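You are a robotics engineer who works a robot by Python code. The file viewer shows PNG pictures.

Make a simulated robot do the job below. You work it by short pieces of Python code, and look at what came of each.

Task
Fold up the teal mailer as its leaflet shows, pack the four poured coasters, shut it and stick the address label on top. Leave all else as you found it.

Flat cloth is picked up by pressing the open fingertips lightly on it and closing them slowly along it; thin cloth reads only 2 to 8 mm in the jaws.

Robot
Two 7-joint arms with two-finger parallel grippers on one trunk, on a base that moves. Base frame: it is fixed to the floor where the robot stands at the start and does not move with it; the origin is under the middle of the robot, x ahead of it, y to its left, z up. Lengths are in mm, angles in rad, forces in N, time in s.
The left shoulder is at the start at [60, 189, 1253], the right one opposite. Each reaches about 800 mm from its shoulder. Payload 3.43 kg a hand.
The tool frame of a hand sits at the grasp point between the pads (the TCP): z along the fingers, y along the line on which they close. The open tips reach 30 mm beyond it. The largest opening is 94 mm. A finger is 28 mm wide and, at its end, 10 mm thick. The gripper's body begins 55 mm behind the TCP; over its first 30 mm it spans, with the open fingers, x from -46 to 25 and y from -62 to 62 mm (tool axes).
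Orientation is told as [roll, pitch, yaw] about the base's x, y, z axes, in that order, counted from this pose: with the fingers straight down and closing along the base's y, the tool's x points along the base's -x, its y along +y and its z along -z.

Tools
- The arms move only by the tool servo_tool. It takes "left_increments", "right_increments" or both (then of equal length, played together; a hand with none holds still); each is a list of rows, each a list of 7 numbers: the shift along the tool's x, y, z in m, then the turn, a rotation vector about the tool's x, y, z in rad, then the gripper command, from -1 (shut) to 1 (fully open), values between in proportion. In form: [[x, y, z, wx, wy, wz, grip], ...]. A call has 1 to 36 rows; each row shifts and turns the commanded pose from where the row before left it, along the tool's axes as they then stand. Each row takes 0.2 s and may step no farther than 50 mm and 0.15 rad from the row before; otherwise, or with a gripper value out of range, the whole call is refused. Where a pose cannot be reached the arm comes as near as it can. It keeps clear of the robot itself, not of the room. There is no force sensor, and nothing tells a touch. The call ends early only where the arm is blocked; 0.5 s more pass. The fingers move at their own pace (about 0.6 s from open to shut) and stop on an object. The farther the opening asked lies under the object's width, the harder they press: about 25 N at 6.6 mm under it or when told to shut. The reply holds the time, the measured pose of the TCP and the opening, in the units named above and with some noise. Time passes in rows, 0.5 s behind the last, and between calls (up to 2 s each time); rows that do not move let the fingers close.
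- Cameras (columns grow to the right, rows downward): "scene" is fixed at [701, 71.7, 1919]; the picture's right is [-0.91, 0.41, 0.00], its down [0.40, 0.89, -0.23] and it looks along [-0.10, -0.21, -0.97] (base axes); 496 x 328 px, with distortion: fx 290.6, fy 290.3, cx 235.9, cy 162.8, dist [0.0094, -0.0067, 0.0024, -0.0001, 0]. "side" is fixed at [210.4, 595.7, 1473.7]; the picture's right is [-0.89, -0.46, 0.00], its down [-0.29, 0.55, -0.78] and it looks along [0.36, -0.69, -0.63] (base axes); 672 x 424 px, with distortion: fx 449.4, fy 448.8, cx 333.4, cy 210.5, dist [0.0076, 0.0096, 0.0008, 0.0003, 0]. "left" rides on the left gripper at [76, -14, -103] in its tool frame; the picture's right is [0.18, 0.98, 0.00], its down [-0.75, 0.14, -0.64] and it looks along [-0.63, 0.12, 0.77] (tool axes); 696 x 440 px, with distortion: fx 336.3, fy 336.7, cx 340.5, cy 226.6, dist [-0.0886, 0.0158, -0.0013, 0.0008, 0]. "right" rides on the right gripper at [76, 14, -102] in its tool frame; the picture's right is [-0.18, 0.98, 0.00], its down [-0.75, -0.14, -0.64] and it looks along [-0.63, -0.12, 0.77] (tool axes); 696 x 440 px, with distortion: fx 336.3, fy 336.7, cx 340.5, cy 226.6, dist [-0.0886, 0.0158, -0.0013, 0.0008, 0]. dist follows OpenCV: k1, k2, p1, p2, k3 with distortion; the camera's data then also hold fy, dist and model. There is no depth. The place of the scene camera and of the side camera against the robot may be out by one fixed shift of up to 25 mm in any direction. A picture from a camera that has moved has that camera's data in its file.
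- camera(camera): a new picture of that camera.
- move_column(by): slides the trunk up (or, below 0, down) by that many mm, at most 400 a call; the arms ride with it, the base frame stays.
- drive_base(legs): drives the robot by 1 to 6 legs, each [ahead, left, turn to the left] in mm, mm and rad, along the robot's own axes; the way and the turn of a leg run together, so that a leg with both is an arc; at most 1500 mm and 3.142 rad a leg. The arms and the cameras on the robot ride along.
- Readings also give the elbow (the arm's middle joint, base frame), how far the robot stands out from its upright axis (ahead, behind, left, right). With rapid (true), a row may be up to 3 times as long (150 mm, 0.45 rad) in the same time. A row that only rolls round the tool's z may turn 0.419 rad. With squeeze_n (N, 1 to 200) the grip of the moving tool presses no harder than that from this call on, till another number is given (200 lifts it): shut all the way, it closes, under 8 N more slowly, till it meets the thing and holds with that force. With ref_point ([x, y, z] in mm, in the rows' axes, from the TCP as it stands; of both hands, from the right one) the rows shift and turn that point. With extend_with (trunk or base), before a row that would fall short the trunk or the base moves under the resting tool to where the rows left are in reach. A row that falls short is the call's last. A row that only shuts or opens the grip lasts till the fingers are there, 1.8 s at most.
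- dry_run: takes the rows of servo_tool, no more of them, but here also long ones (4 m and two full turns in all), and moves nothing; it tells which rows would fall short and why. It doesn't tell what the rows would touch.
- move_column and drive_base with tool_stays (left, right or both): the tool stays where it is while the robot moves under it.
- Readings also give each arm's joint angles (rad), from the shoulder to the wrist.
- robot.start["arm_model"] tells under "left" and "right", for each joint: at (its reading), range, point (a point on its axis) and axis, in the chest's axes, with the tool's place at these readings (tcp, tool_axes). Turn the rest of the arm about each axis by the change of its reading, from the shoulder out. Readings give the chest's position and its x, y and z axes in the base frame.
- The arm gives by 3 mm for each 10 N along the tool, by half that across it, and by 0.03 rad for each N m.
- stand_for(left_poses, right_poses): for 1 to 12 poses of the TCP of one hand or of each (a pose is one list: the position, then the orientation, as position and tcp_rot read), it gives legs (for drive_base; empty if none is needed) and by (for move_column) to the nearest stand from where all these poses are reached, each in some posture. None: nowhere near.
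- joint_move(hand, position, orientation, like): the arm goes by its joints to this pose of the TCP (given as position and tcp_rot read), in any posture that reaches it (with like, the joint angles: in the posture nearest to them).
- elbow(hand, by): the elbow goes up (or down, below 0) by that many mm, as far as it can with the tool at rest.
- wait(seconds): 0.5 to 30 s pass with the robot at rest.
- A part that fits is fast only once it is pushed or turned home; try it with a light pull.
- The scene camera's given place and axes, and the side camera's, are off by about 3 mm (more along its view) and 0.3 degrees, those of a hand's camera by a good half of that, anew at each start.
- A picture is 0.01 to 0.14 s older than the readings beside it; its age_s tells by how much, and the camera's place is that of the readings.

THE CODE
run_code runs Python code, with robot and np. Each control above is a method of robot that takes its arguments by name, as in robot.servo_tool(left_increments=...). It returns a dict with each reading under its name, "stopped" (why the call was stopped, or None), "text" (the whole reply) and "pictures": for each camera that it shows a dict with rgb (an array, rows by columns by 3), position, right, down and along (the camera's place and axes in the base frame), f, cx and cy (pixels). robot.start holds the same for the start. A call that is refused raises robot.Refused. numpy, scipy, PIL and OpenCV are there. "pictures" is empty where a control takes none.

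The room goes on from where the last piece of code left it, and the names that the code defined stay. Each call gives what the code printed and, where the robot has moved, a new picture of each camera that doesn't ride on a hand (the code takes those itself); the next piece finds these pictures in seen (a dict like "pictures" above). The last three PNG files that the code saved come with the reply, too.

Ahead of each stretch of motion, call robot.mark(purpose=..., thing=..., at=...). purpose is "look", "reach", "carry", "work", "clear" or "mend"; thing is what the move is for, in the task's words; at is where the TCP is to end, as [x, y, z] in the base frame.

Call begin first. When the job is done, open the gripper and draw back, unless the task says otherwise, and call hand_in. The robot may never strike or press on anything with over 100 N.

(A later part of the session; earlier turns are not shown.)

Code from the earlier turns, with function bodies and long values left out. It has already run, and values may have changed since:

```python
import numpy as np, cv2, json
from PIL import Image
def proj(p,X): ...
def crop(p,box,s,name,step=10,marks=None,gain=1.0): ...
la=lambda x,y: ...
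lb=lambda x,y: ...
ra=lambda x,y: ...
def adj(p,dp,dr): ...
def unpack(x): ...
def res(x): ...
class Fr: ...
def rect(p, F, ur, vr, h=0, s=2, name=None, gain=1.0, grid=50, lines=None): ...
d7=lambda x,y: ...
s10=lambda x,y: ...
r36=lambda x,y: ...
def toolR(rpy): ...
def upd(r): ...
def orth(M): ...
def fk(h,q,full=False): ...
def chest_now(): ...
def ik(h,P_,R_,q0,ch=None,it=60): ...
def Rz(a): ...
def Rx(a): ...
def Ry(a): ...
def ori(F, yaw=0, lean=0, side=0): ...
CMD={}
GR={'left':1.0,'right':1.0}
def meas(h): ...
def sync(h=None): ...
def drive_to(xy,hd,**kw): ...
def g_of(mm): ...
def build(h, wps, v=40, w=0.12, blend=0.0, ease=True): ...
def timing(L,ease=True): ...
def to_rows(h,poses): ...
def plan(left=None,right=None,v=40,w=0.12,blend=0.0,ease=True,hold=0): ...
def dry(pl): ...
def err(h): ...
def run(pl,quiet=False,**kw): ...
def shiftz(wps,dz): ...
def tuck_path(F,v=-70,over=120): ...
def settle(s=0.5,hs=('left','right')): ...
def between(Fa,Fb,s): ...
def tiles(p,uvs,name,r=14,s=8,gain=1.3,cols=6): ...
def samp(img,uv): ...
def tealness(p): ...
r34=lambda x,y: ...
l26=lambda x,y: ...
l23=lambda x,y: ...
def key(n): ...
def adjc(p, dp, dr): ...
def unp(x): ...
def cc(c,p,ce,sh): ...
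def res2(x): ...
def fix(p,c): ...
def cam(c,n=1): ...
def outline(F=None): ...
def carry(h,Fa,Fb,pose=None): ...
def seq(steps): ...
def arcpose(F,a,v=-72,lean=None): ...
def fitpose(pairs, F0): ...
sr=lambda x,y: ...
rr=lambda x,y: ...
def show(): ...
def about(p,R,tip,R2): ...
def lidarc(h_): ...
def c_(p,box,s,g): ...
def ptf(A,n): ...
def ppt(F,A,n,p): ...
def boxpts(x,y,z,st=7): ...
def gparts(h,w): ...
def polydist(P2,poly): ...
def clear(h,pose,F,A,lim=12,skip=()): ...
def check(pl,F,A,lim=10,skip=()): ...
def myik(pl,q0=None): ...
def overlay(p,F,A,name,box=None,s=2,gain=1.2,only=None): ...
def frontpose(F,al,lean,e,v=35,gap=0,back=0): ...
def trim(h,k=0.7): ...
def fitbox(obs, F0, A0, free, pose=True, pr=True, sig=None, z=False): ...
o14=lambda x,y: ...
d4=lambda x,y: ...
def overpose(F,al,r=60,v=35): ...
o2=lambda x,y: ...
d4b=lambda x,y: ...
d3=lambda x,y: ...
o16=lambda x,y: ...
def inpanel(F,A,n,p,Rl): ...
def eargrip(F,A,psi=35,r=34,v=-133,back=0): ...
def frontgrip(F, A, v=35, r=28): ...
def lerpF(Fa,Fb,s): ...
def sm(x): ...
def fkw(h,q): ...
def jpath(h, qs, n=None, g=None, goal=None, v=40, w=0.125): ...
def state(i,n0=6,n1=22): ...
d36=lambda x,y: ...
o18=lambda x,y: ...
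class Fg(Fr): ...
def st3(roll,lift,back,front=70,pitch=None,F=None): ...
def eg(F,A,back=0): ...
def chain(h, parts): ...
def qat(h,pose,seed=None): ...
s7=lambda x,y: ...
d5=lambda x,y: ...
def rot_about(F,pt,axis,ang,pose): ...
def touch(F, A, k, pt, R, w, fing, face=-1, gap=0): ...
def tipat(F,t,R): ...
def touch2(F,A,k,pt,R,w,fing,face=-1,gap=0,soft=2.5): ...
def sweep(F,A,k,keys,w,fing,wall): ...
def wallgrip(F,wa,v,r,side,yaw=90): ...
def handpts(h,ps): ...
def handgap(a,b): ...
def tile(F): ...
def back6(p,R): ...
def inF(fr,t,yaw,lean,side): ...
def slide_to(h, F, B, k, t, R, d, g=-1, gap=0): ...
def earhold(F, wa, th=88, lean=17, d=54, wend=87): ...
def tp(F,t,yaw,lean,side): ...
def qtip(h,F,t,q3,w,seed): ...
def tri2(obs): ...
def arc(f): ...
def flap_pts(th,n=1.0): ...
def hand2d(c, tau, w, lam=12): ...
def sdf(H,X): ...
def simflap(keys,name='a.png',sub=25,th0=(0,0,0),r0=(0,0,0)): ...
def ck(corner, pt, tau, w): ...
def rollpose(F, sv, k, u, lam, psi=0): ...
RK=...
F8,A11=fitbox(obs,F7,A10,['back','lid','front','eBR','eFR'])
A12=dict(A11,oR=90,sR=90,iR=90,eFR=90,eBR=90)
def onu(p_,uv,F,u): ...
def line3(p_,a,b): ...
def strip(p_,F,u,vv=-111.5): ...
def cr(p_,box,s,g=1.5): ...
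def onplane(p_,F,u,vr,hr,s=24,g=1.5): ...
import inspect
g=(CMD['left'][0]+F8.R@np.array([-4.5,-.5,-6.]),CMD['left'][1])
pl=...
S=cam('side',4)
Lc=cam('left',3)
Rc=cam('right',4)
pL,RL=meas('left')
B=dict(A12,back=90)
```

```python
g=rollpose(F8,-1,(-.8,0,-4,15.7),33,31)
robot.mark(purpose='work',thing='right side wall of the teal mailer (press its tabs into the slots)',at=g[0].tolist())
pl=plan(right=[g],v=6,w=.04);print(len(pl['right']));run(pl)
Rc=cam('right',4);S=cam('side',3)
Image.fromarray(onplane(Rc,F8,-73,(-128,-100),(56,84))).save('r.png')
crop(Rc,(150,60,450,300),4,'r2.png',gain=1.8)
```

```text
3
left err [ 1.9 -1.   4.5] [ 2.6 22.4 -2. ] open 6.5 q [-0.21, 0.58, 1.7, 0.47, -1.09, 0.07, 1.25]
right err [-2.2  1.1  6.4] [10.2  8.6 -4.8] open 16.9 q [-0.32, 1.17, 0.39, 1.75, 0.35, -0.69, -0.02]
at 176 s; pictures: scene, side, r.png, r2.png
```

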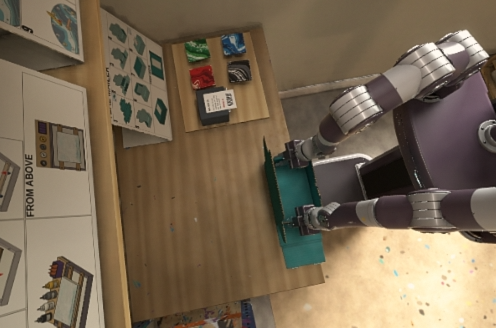

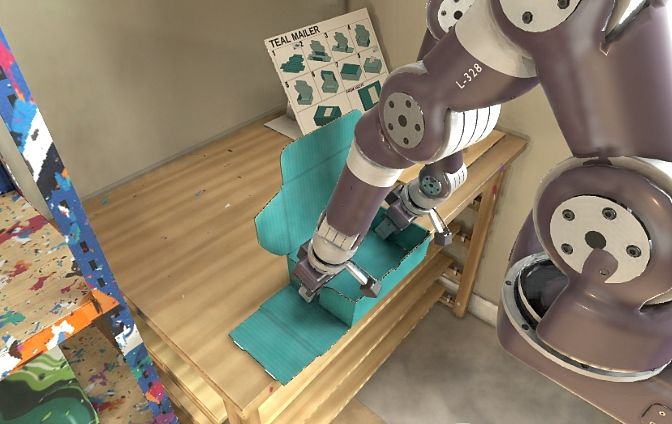

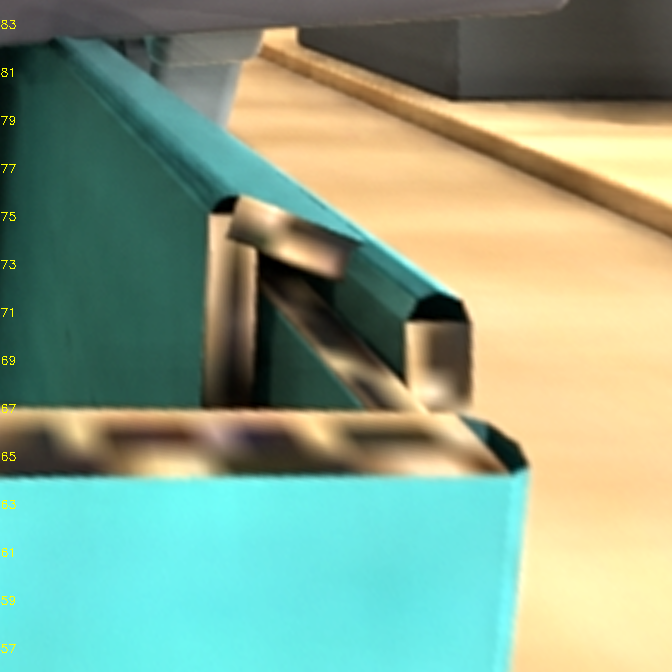

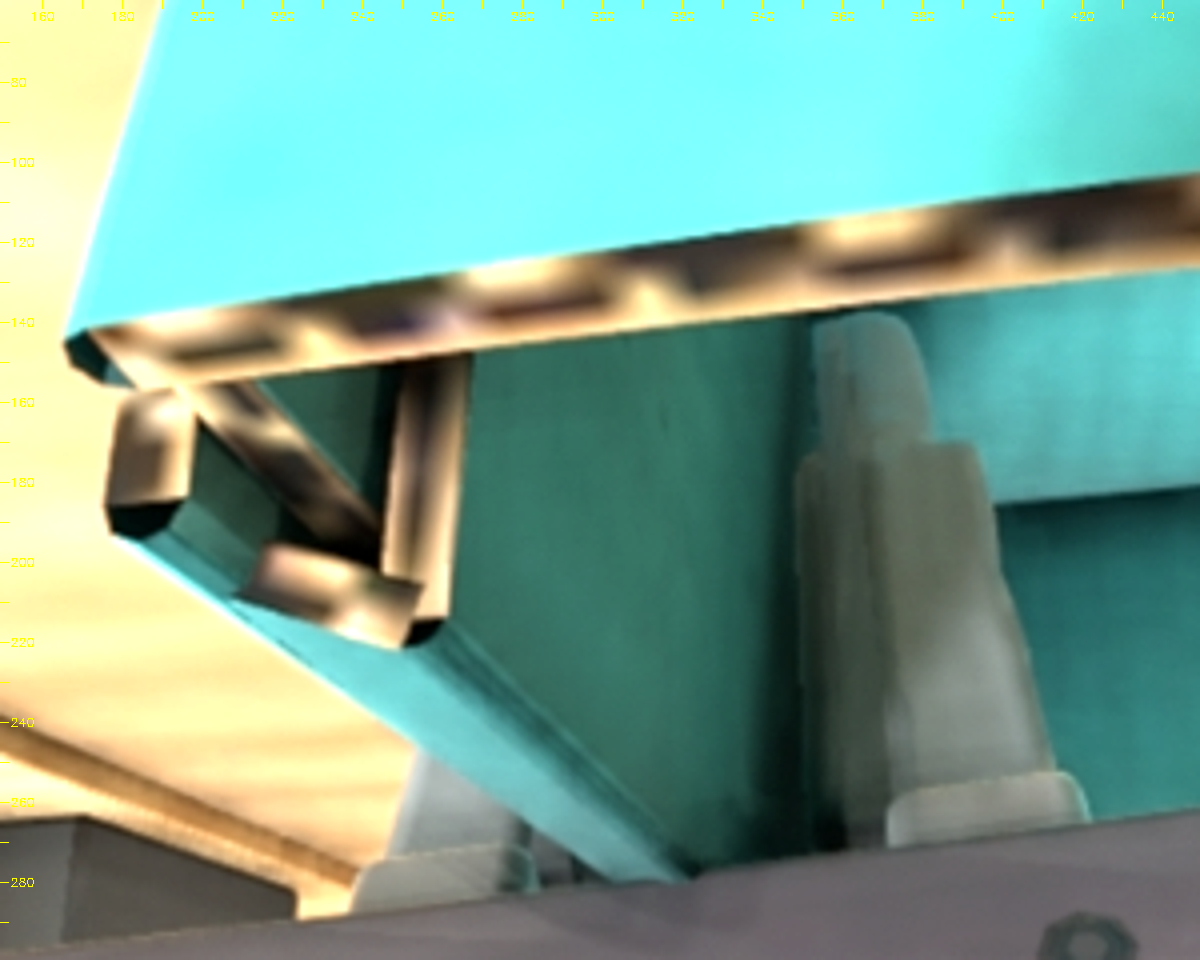

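```python
out=[]
for k,v in list(globals().items()):
    if isinstance(v,dict) and 'rgb' in v:
        c=F8.l(v['position'])
        if abs(c[1]+117)<60 and c[2]<200: out.append((k,c.round(1).tolist()))
for o in out: print(o)
print(F8.l(Rc['position']),F8.R.T@Rc['along'])
```

```text
('Rc', [-104.0, -95.7, 88.5])
('R6', [274.1, -175.5, 187.1])
('R7', [302.2, -174.3, 134.6])
('R8', [305.5, -175.6, 146.9])
('R22', [7.7, -157.6, 81.2])
('R23', [-91.8, -129.6, 108.2])
('R25', [-19.9, -120.2, 121.0])
('R26', [-56.5, -93.9, 118.3])
('R27', [-109.6, -157.5, 118.9])
('R28', [-112.1, -158.4, 117.1])
('R29', [-110.3, -157.2, 117.4])
('p_', [-103.4, -97.2, 86.2])
('R30', [-111.9, -157.6, 117.1])
('R36', [-99.5, -98.8, 147.1])
('R37', [-100.8, -93.5, 130.1])
('R38', [-101.3, -96.4, 133.3])
('R39', [-102.8, -97.4, 87.7])
('R40', [-103.0, -97.5, 87.2])
('R41', [-102.9, -97.3, 87.1])
('R42', [-103.4, -97.2, 86.2])
('R43', [-101.9, -97.8, 103.7])
('R44', [-102.8, -97.4, 90.8])
[-104.   -95.7   88.5] [ 0.9 -0.1 -0.3]
at 176 s; pictures: none, as the robot has not moved
```

```python
ims=[]
for k in ['R36','R37','R38','R39','R40','R41','R42','R43','R44']:
    p_=globals()[k]
    rgb=np.clip((np.asarray(p_['rgb'],float)/255)**.7*255*1.2,0,255).astype(np.uint8)
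    im=np.array(Image.fromarray(rgb).crop((230,0,470,280)).resize((480,560),Image.BICUBIC));cv2.putText(im,k,(5,20),0,.7,(255,0,0),2);ims.append(im)
Image.fromarray(np.vstack([np.hstack(ims[:3]),np.hstack(ims[3:6])])).save('a.png');Image.fromarray(np.hstack(ims[6:])).save('b.png')
```

```text
at 176 s; pictures: a.png, b.png
```

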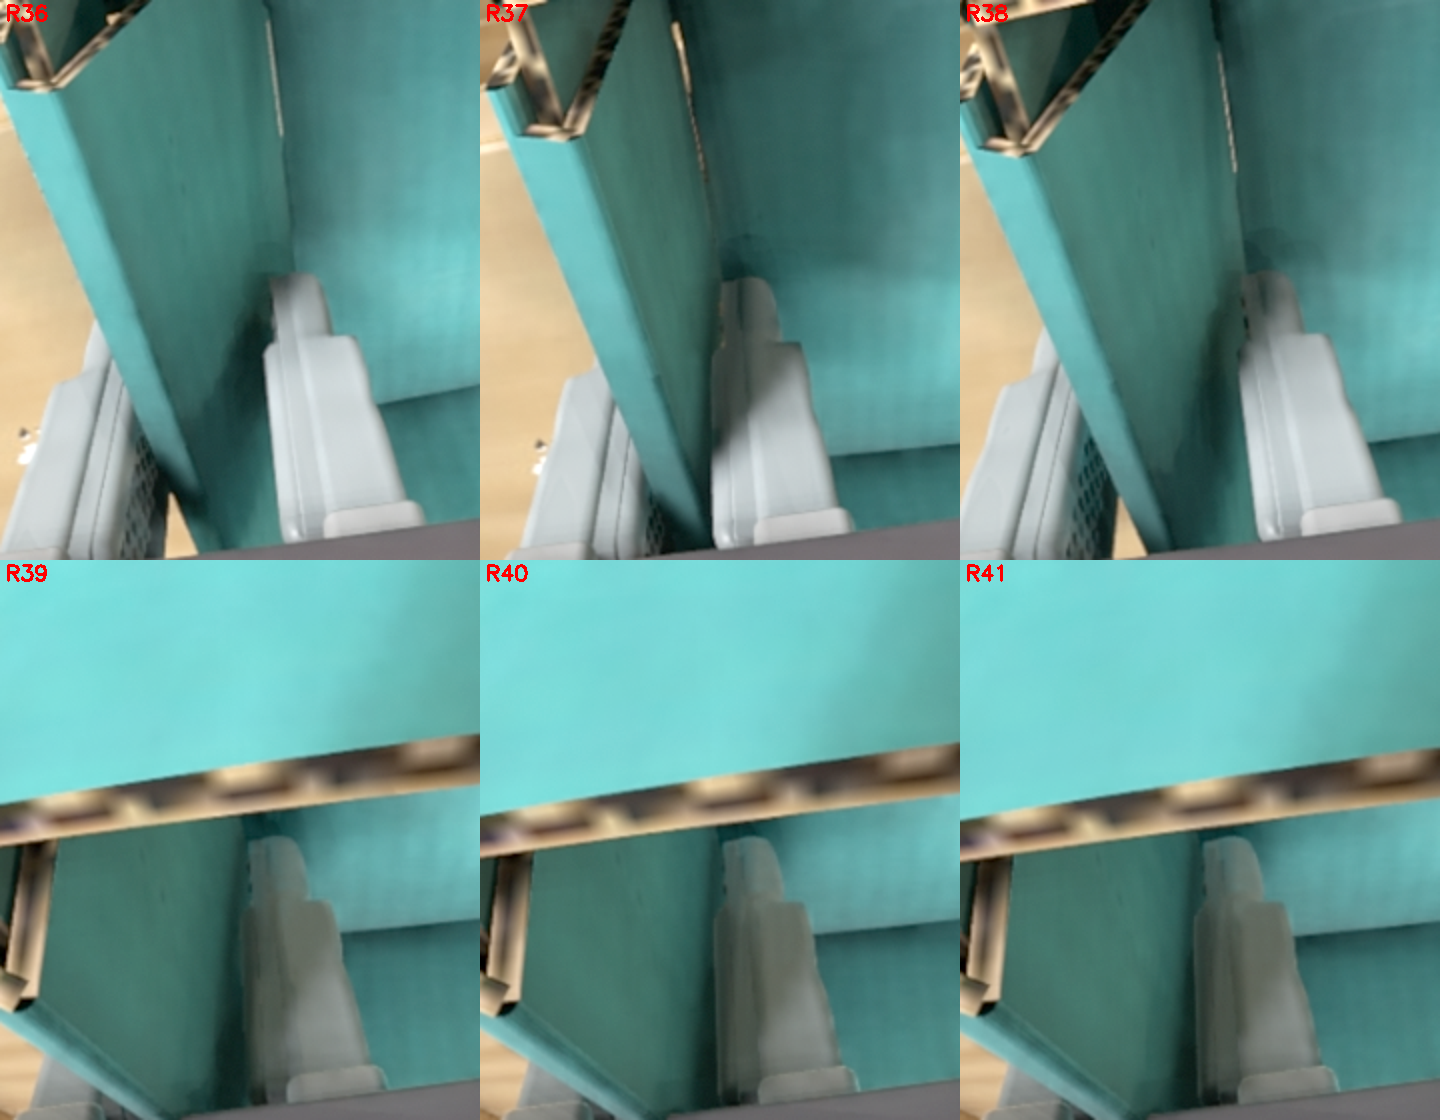

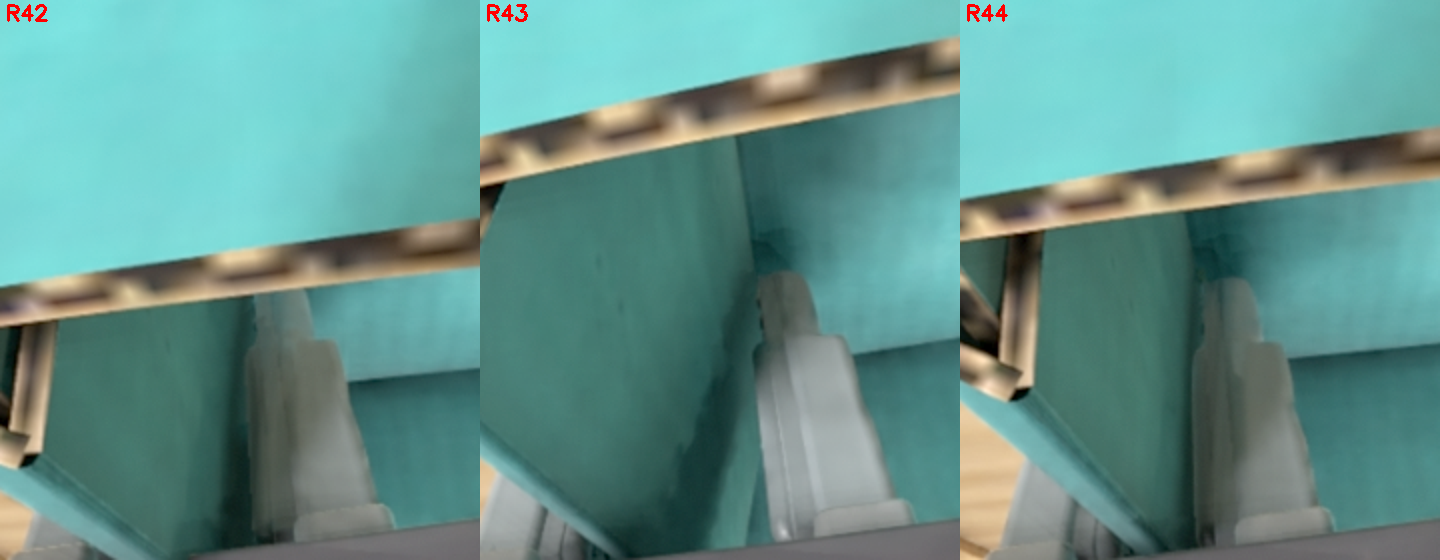

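```python
R45=Rc
ims=[]
for k in ['R39','R40','R41','R42','R44','R45']:
    p_=globals()[k]
    a=onplane(p_,F8,-73,(-124,-106),(60,80),s=24,g=1.8);cv2.putText(a,k,(100,20),0,.7,(255,0,0),2)
    b=np.array(Image.fromarray(np.clip((np.asarray(p_['rgb'],float)/255)**.8*255*2.2,0,255).astype(np.uint8)).crop((325,115,397,195)).resize((432,480),Image.BICUBIC))
    ims.append(np.vstack([a,b]))
Image.fromarray(np.hstack(ims[:3])).save('a.png');Image.fromarray(np.hstack(ims[3:])).save('b.png')
```

```text
at 176 s; pictures: a.png, b.png
```

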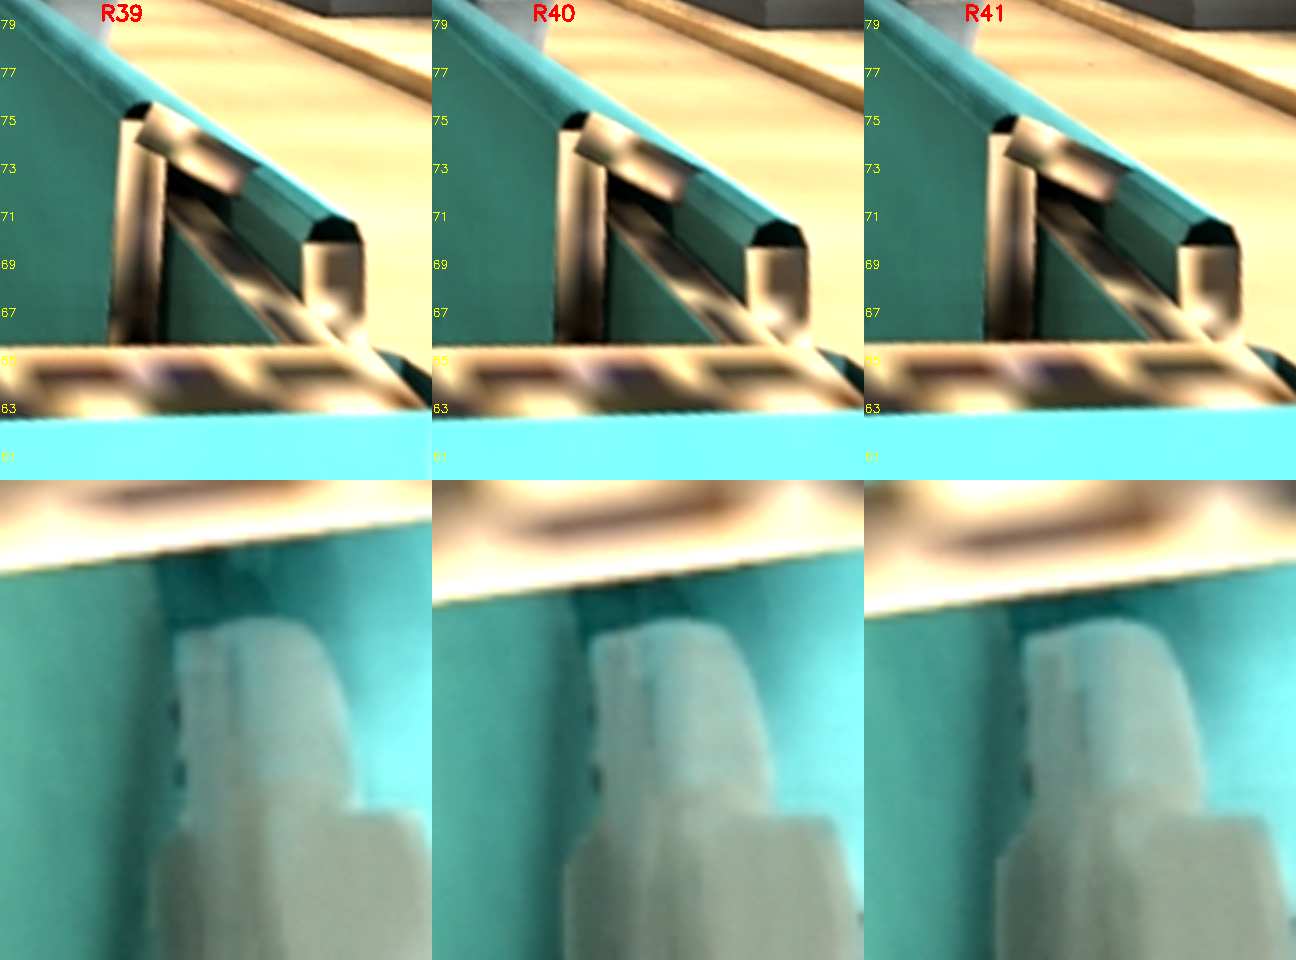

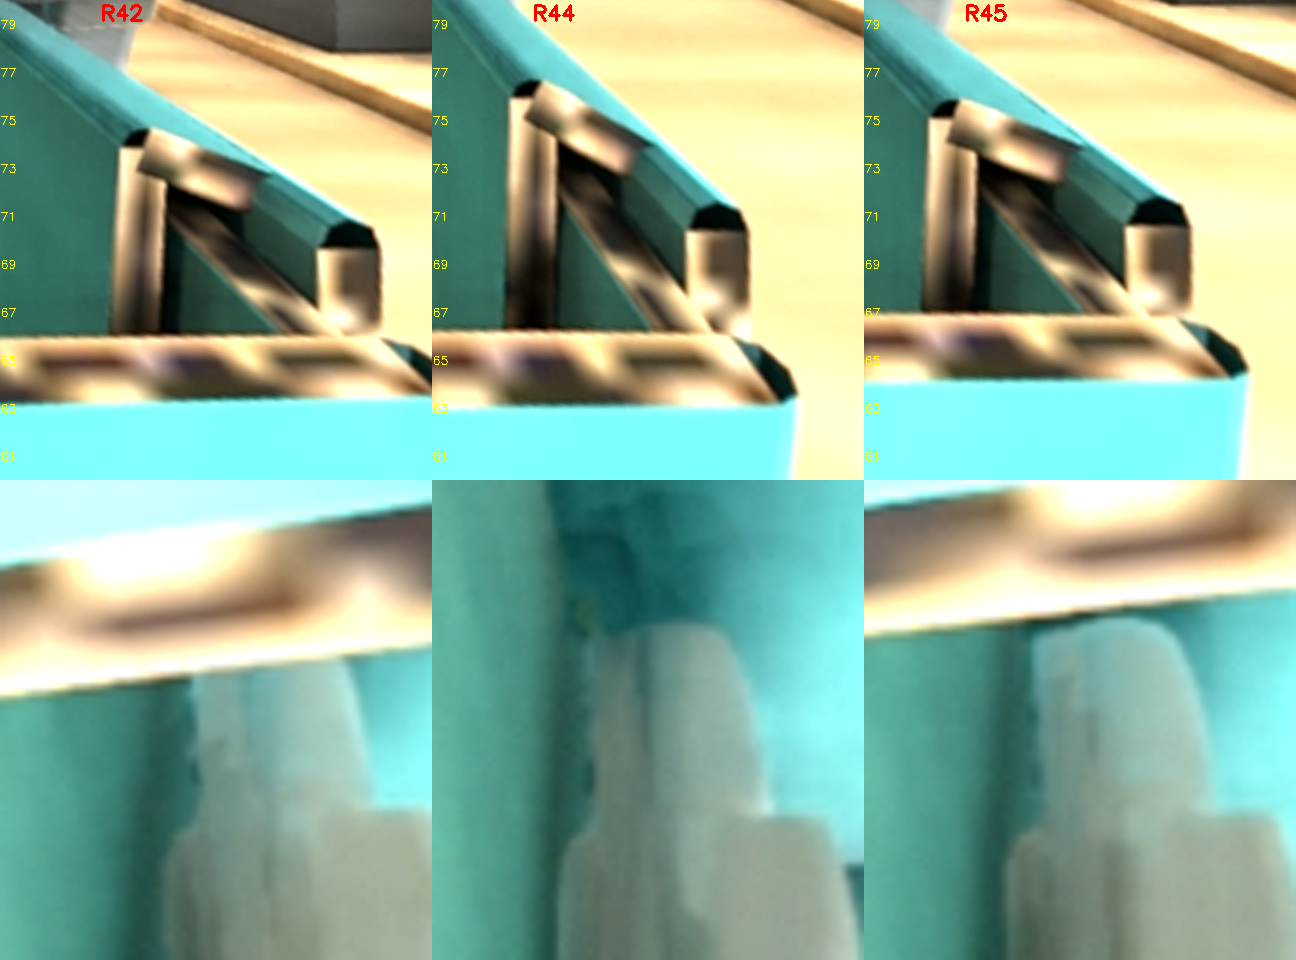

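```python
ims=[]
for k,bx in [('R36',(345,0,395,90)),('R37',(310,0,360,100)),('R38',(340,10,390,100))]:
    p_=globals()[k];bx=(bx[0],bx[1],bx[0]+50,bx[1]+100)
    ims.append(np.array(Image.fromarray(np.clip((np.asarray(p_['rgb'],float)/255)**.8*255*1.5,0,255).astype(np.uint8)).crop(bx).resize((450,900),Image.BICUBIC)))
Image.fromarray(np.hstack(ims)).save('a.png')
crop(Lc,(540,150,660,260),8,'b.png')
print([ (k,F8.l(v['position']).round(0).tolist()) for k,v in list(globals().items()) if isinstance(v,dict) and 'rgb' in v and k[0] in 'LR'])
```

```text
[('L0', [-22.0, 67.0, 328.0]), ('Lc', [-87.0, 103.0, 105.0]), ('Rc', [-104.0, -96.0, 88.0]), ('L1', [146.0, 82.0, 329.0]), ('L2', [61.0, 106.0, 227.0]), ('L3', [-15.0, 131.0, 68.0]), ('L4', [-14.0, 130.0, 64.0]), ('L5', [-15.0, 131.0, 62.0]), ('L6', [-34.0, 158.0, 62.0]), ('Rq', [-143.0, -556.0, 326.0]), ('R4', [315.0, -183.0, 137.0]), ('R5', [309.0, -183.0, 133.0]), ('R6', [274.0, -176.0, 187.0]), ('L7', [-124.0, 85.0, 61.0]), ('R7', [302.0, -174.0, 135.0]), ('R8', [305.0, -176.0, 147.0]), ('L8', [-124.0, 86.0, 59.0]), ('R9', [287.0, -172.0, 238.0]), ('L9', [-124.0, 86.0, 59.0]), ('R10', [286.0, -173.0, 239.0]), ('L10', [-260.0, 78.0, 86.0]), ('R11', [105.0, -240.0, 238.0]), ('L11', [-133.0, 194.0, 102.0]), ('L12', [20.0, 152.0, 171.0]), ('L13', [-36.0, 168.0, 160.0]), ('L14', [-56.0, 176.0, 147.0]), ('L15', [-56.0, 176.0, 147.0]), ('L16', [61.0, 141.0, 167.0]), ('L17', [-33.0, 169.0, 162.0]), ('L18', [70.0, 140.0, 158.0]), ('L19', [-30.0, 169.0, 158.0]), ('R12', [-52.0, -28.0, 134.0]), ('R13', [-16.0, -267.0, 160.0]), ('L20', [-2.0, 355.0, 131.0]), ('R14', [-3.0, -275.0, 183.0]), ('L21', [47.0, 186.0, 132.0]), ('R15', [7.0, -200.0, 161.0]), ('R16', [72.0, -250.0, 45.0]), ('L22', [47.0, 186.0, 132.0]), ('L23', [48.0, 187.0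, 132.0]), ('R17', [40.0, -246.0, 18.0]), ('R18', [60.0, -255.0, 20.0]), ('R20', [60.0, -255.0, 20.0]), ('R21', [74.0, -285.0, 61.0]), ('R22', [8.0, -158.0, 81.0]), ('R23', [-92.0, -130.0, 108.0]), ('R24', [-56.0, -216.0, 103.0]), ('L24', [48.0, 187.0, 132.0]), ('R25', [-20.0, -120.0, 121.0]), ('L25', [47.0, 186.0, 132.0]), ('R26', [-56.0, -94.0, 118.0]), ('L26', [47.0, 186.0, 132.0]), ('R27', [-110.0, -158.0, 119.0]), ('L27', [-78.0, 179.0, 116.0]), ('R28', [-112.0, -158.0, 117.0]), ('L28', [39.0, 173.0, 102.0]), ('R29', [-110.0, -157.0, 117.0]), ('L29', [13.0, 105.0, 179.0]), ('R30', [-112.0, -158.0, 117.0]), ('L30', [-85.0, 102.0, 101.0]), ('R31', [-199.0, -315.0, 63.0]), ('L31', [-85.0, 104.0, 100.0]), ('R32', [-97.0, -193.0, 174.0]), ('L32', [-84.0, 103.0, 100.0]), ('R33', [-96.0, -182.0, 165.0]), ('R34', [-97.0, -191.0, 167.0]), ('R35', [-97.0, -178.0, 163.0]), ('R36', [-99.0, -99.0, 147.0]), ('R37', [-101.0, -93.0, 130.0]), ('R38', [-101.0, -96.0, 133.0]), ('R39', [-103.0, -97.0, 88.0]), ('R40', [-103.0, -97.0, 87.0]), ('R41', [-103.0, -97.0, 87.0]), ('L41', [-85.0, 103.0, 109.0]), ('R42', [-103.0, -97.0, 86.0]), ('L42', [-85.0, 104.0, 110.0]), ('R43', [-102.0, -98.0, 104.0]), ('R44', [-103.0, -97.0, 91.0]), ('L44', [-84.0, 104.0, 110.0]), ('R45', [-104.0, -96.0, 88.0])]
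at 176 s; pictures: a.png, b.png
```

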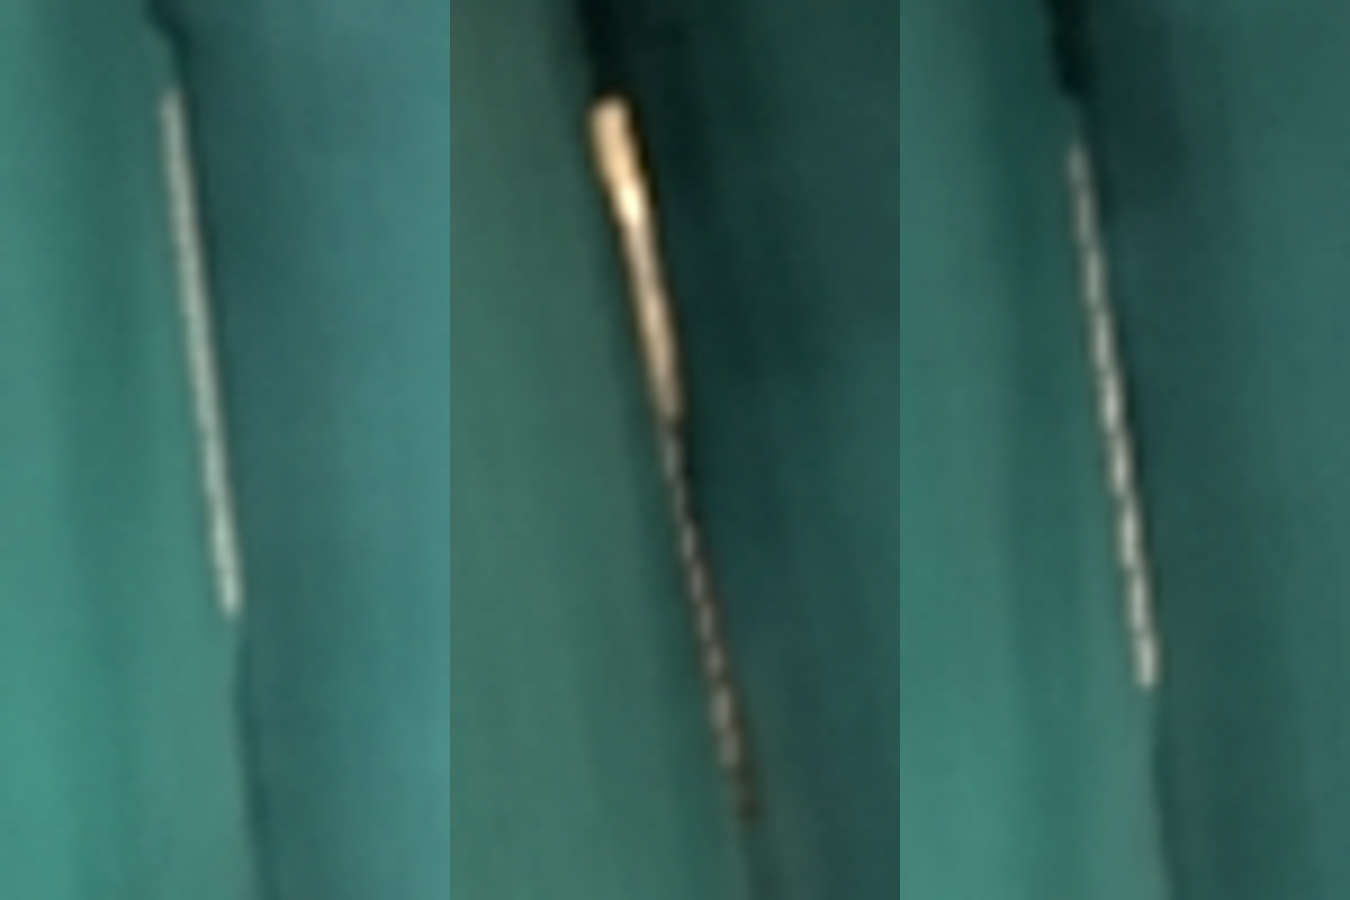

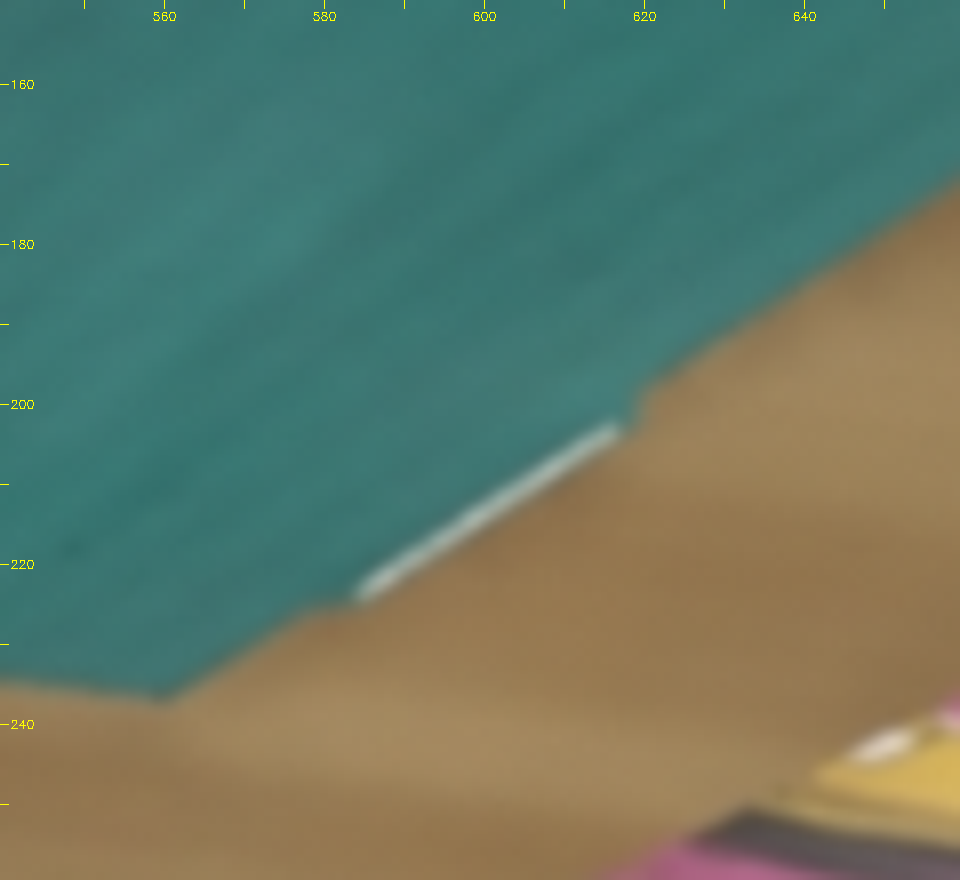

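```python
g=rollpose(F8,-1,(-.8,-2,-3,0),33,31)
robot.mark(purpose='work',thing='right side wall of the teal mailer (press its tabs into the slots)',at=g[0].tolist())
run({'right':[(CMD['right'][0],CMD['right'][1],-1),g,g]})
Rc=R46=cam('right',4)
Image.fromarray(onplane(Rc,F8,-73,(-128,-100),(56,84))).save('r.png')
crop(Rc,(150,60,450,300),4,'r2.png',gain=1.8)
```

```text
left err [ 1.9 -0.8  4.5] [ 2.6 22.4 -2. ] open 6.5 q [-0.21, 0.58, 1.69, 0.47, -1.09, 0.07, 1.25]
right err [-2.1  1.4  8.4] [24.1  7.9 -6.4] open 13.7 q [-0.3, 1.16, 0.4, 1.75, 0.3, -0.7, 0.03]
at 177 s; pictures: scene, side, r.png, r2.png
```

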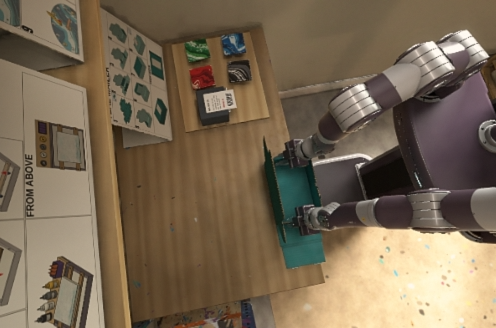

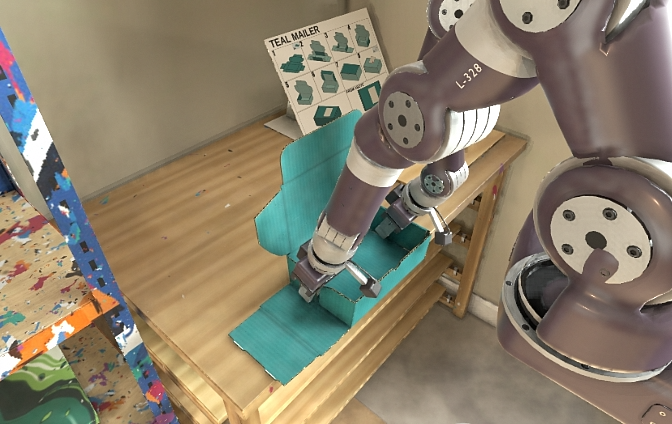

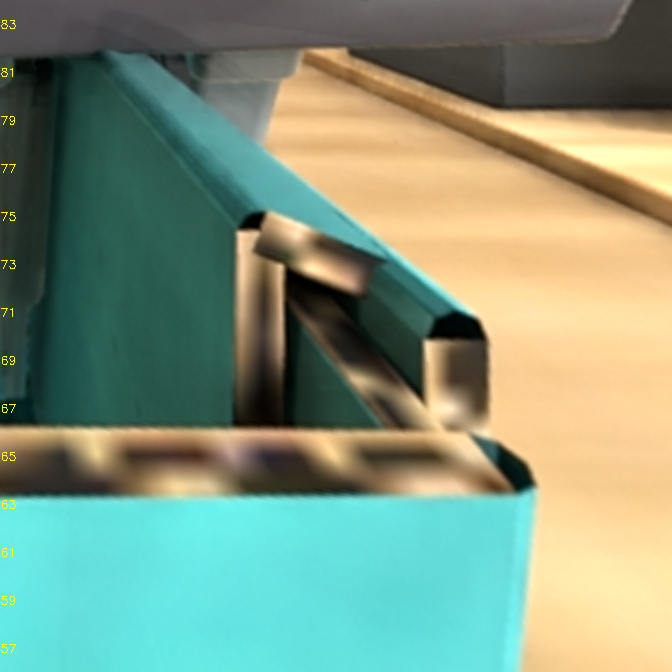

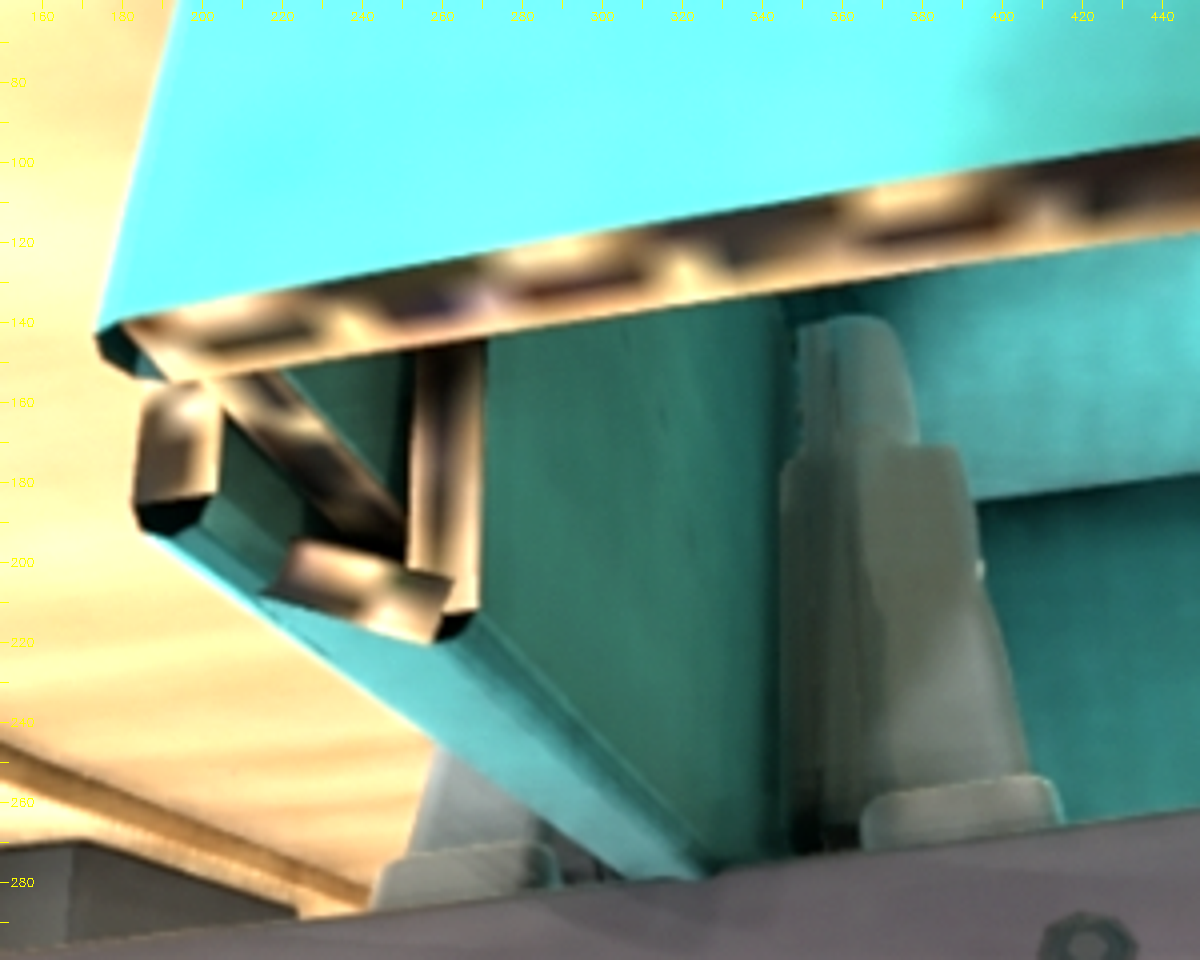

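```python
robot.mark(purpose='work',thing='right side wall of the teal mailer (try whether the tabs hold)',at=CMD['right'][0].tolist())
run({'right':[(CMD['right'][0],CMD['right'][1],g_of(26))]})
Rc=R47=cam('right',4)
Image.fromarray(onplane(Rc,F8,-73,(-128,-100),(56,84))).save('r.png')
crop(Rc,(150,60,450,300),4,'r2.png',gain=1.8)
```

```text
left err [ 1.9 -0.8  4.4] [ 2.9 23.3 -4. ] open 6.5 q [-0.21, 0.58, 1.7, 0.47, -1.09, 0.07, 1.25]
right err [-3.1  0.1  6. ] [12.6 19.9  0.4] open 25.3 q [-0.3, 1.17, 0.4, 1.75, 0.31, -0.69, 0.01]
at 178 s; pictures: scene, side, r.png, r2.png
```

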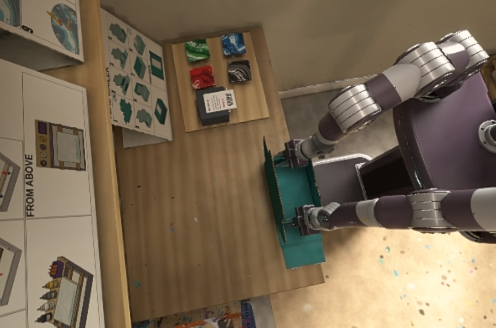

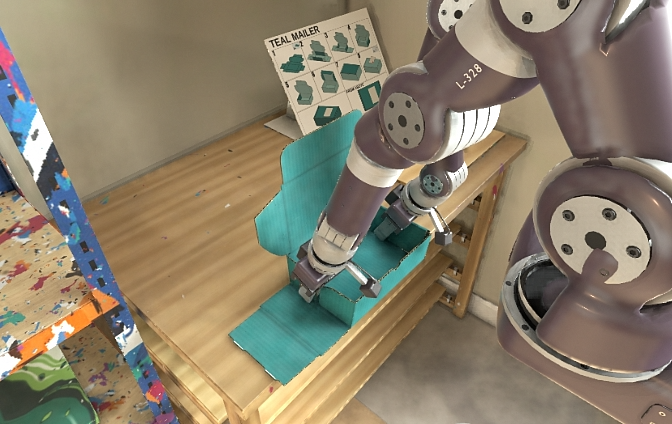

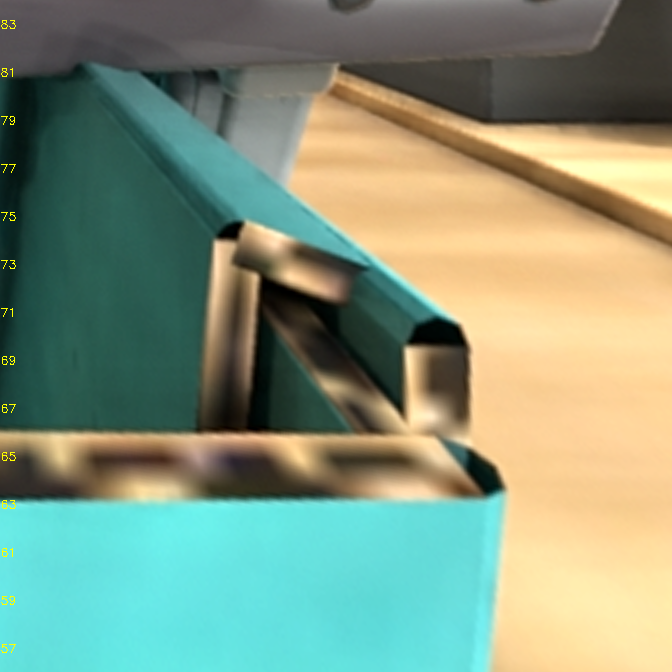

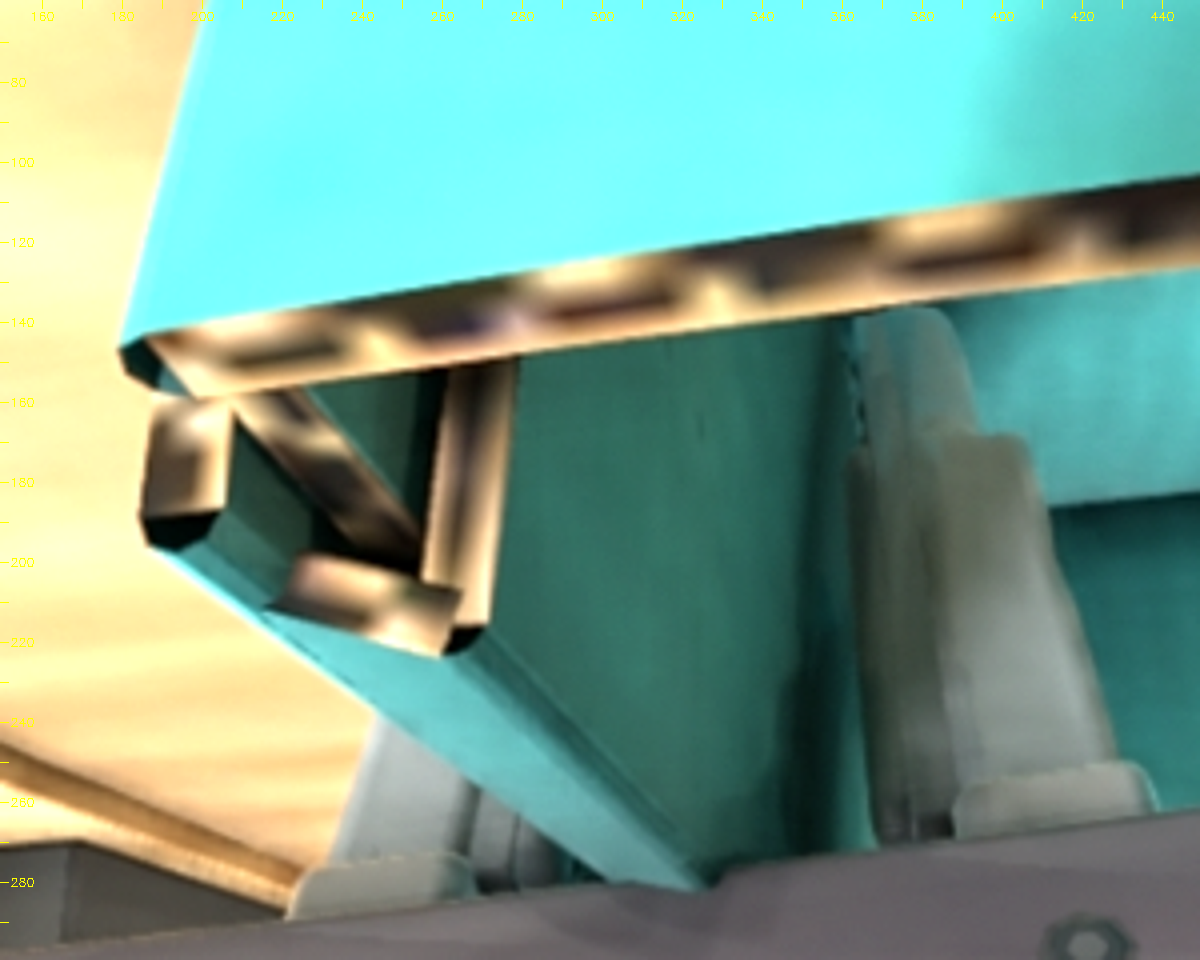

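```python
g0=rollpose(F8,-1,(-.8,-1,-3,14.8),34,32);g=rollpose(F8,-1,(-.8,-7.5,-3,14.8),36,34)
robot.mark(purpose='work',thing='right side wall of the teal mailer (press its tabs into the slots)',at=g[0].tolist())
pl={'right':[g0,g0]+chain('right',[lambda:[g0],lambda:plan(right=[g],v=4,w=.03)['right']])[1:]}
print(len(pl['right']));run(pl)
Rc=R48=cam('right',4)
Image.fromarray(onplane(Rc,F8,-73,(-128,-100),(56,84))).save('r.png')
crop(Rc,(150,60,450,300),4,'r2.png',gain=1.8)
p_,R_=meas('right');print('corner',F8.l(p_+R_@np.array([14,0,29.5])),'palm edge',F8.l(p_+R_@np.array([25,0,-55])))
```

```text
5
left err [ 1.8 -1.   4.4] [ 2.9 23.3 -4. ] open 6.5 q [-0.21, 0.59, 1.69, 0.47, -1.09, 0.07, 1.25]
right err [-2.6  1.2 12. ] [22.1 32.4  1.3] open 16.3 q [-0.3, 1.18, 0.41, 1.74, 0.3, -0.73, 0.02]
corner [  20.3 -116.8    4.3] palm edge [ -33.6 -114.4   70.2]
at 179 s; pictures: scene, side, r.png, r2.png
```

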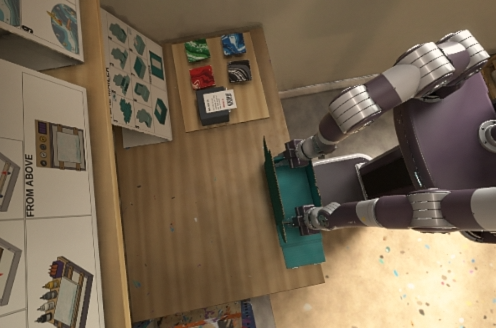

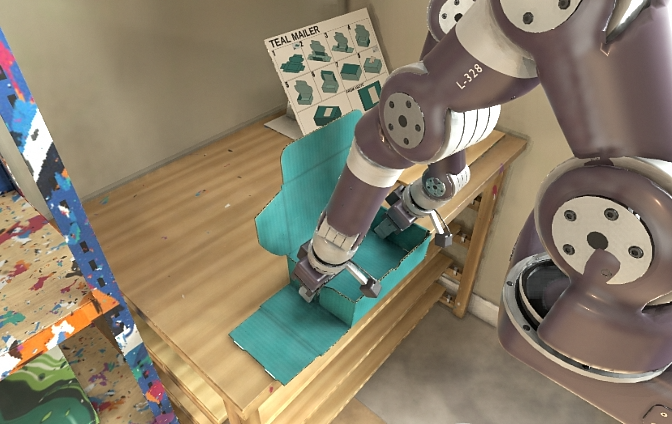

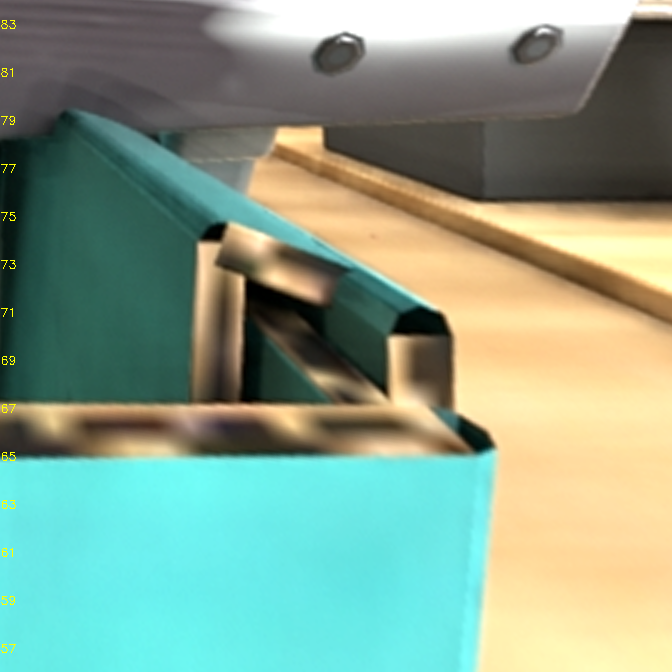

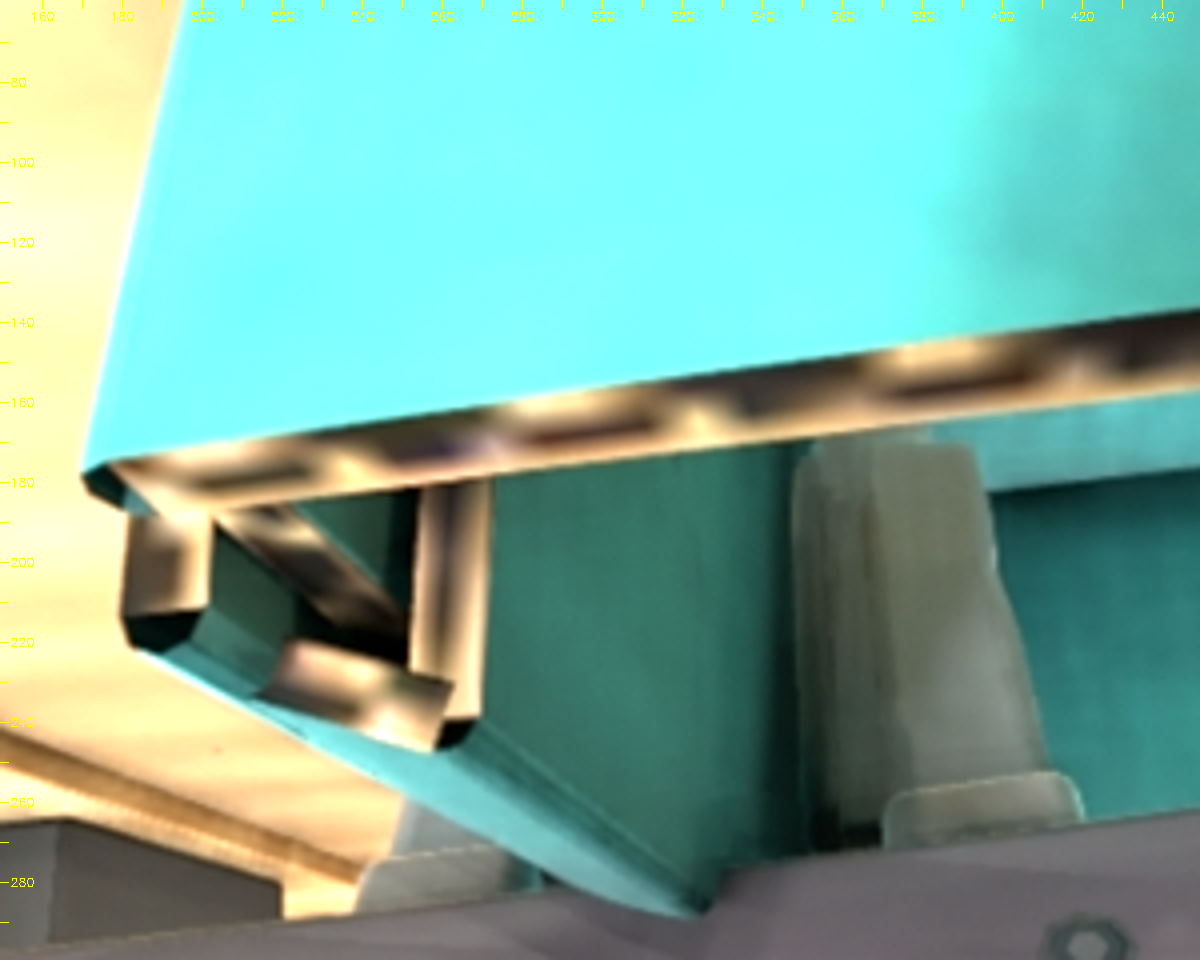

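```python
S=cam('side',12)
pts=F8.w(np.array([[-56,-110,0],[-25,-110,0],[25,-110,0],[56,-110,0]],float));uv=proj(S,pts);print(uv)
crop(S,(370,195,440,265),14,'a.png',gain=1.8,marks=uv)
# model lines of the strip against the palm edge in the right picture
print('camera',F8.l(R48['position']))
im=np.array(Image.fromarray(np.clip(np.asarray(R48['rgb'],float)*1.6,0,255).astype(np.uint8)).crop((160,160,360,310)).resize((1200,900),Image.BICUBIC))
p_,R_=meas('right')
def dl(X,c):
    q=(proj(R48,X)-[160,160]+.5)*6;cv2.polylines(im,[q.astype(np.int32)],False,c,1,cv2.LINE_AA)
dl(np.array([p_+R_@np.array([25,y,-55]) for y in np.linspace(-40,40,9)]),(255,0,0))
for v,h in((-114.5,73.3),(-109.5,75)): dl(F8.w(np.array([[u,v,h] for u in np.linspace(-75,-33,8)])),(255,255,0))
Image.fromarray(im).save('b.png')
```

```text
[[415.6 254.9]
 [403.2 248. ]
 [384.  237.2]
 [372.6 230.9]]
camera [-104.4  -96.7   83.9]
at 179 s; pictures: a.png, b.png
```

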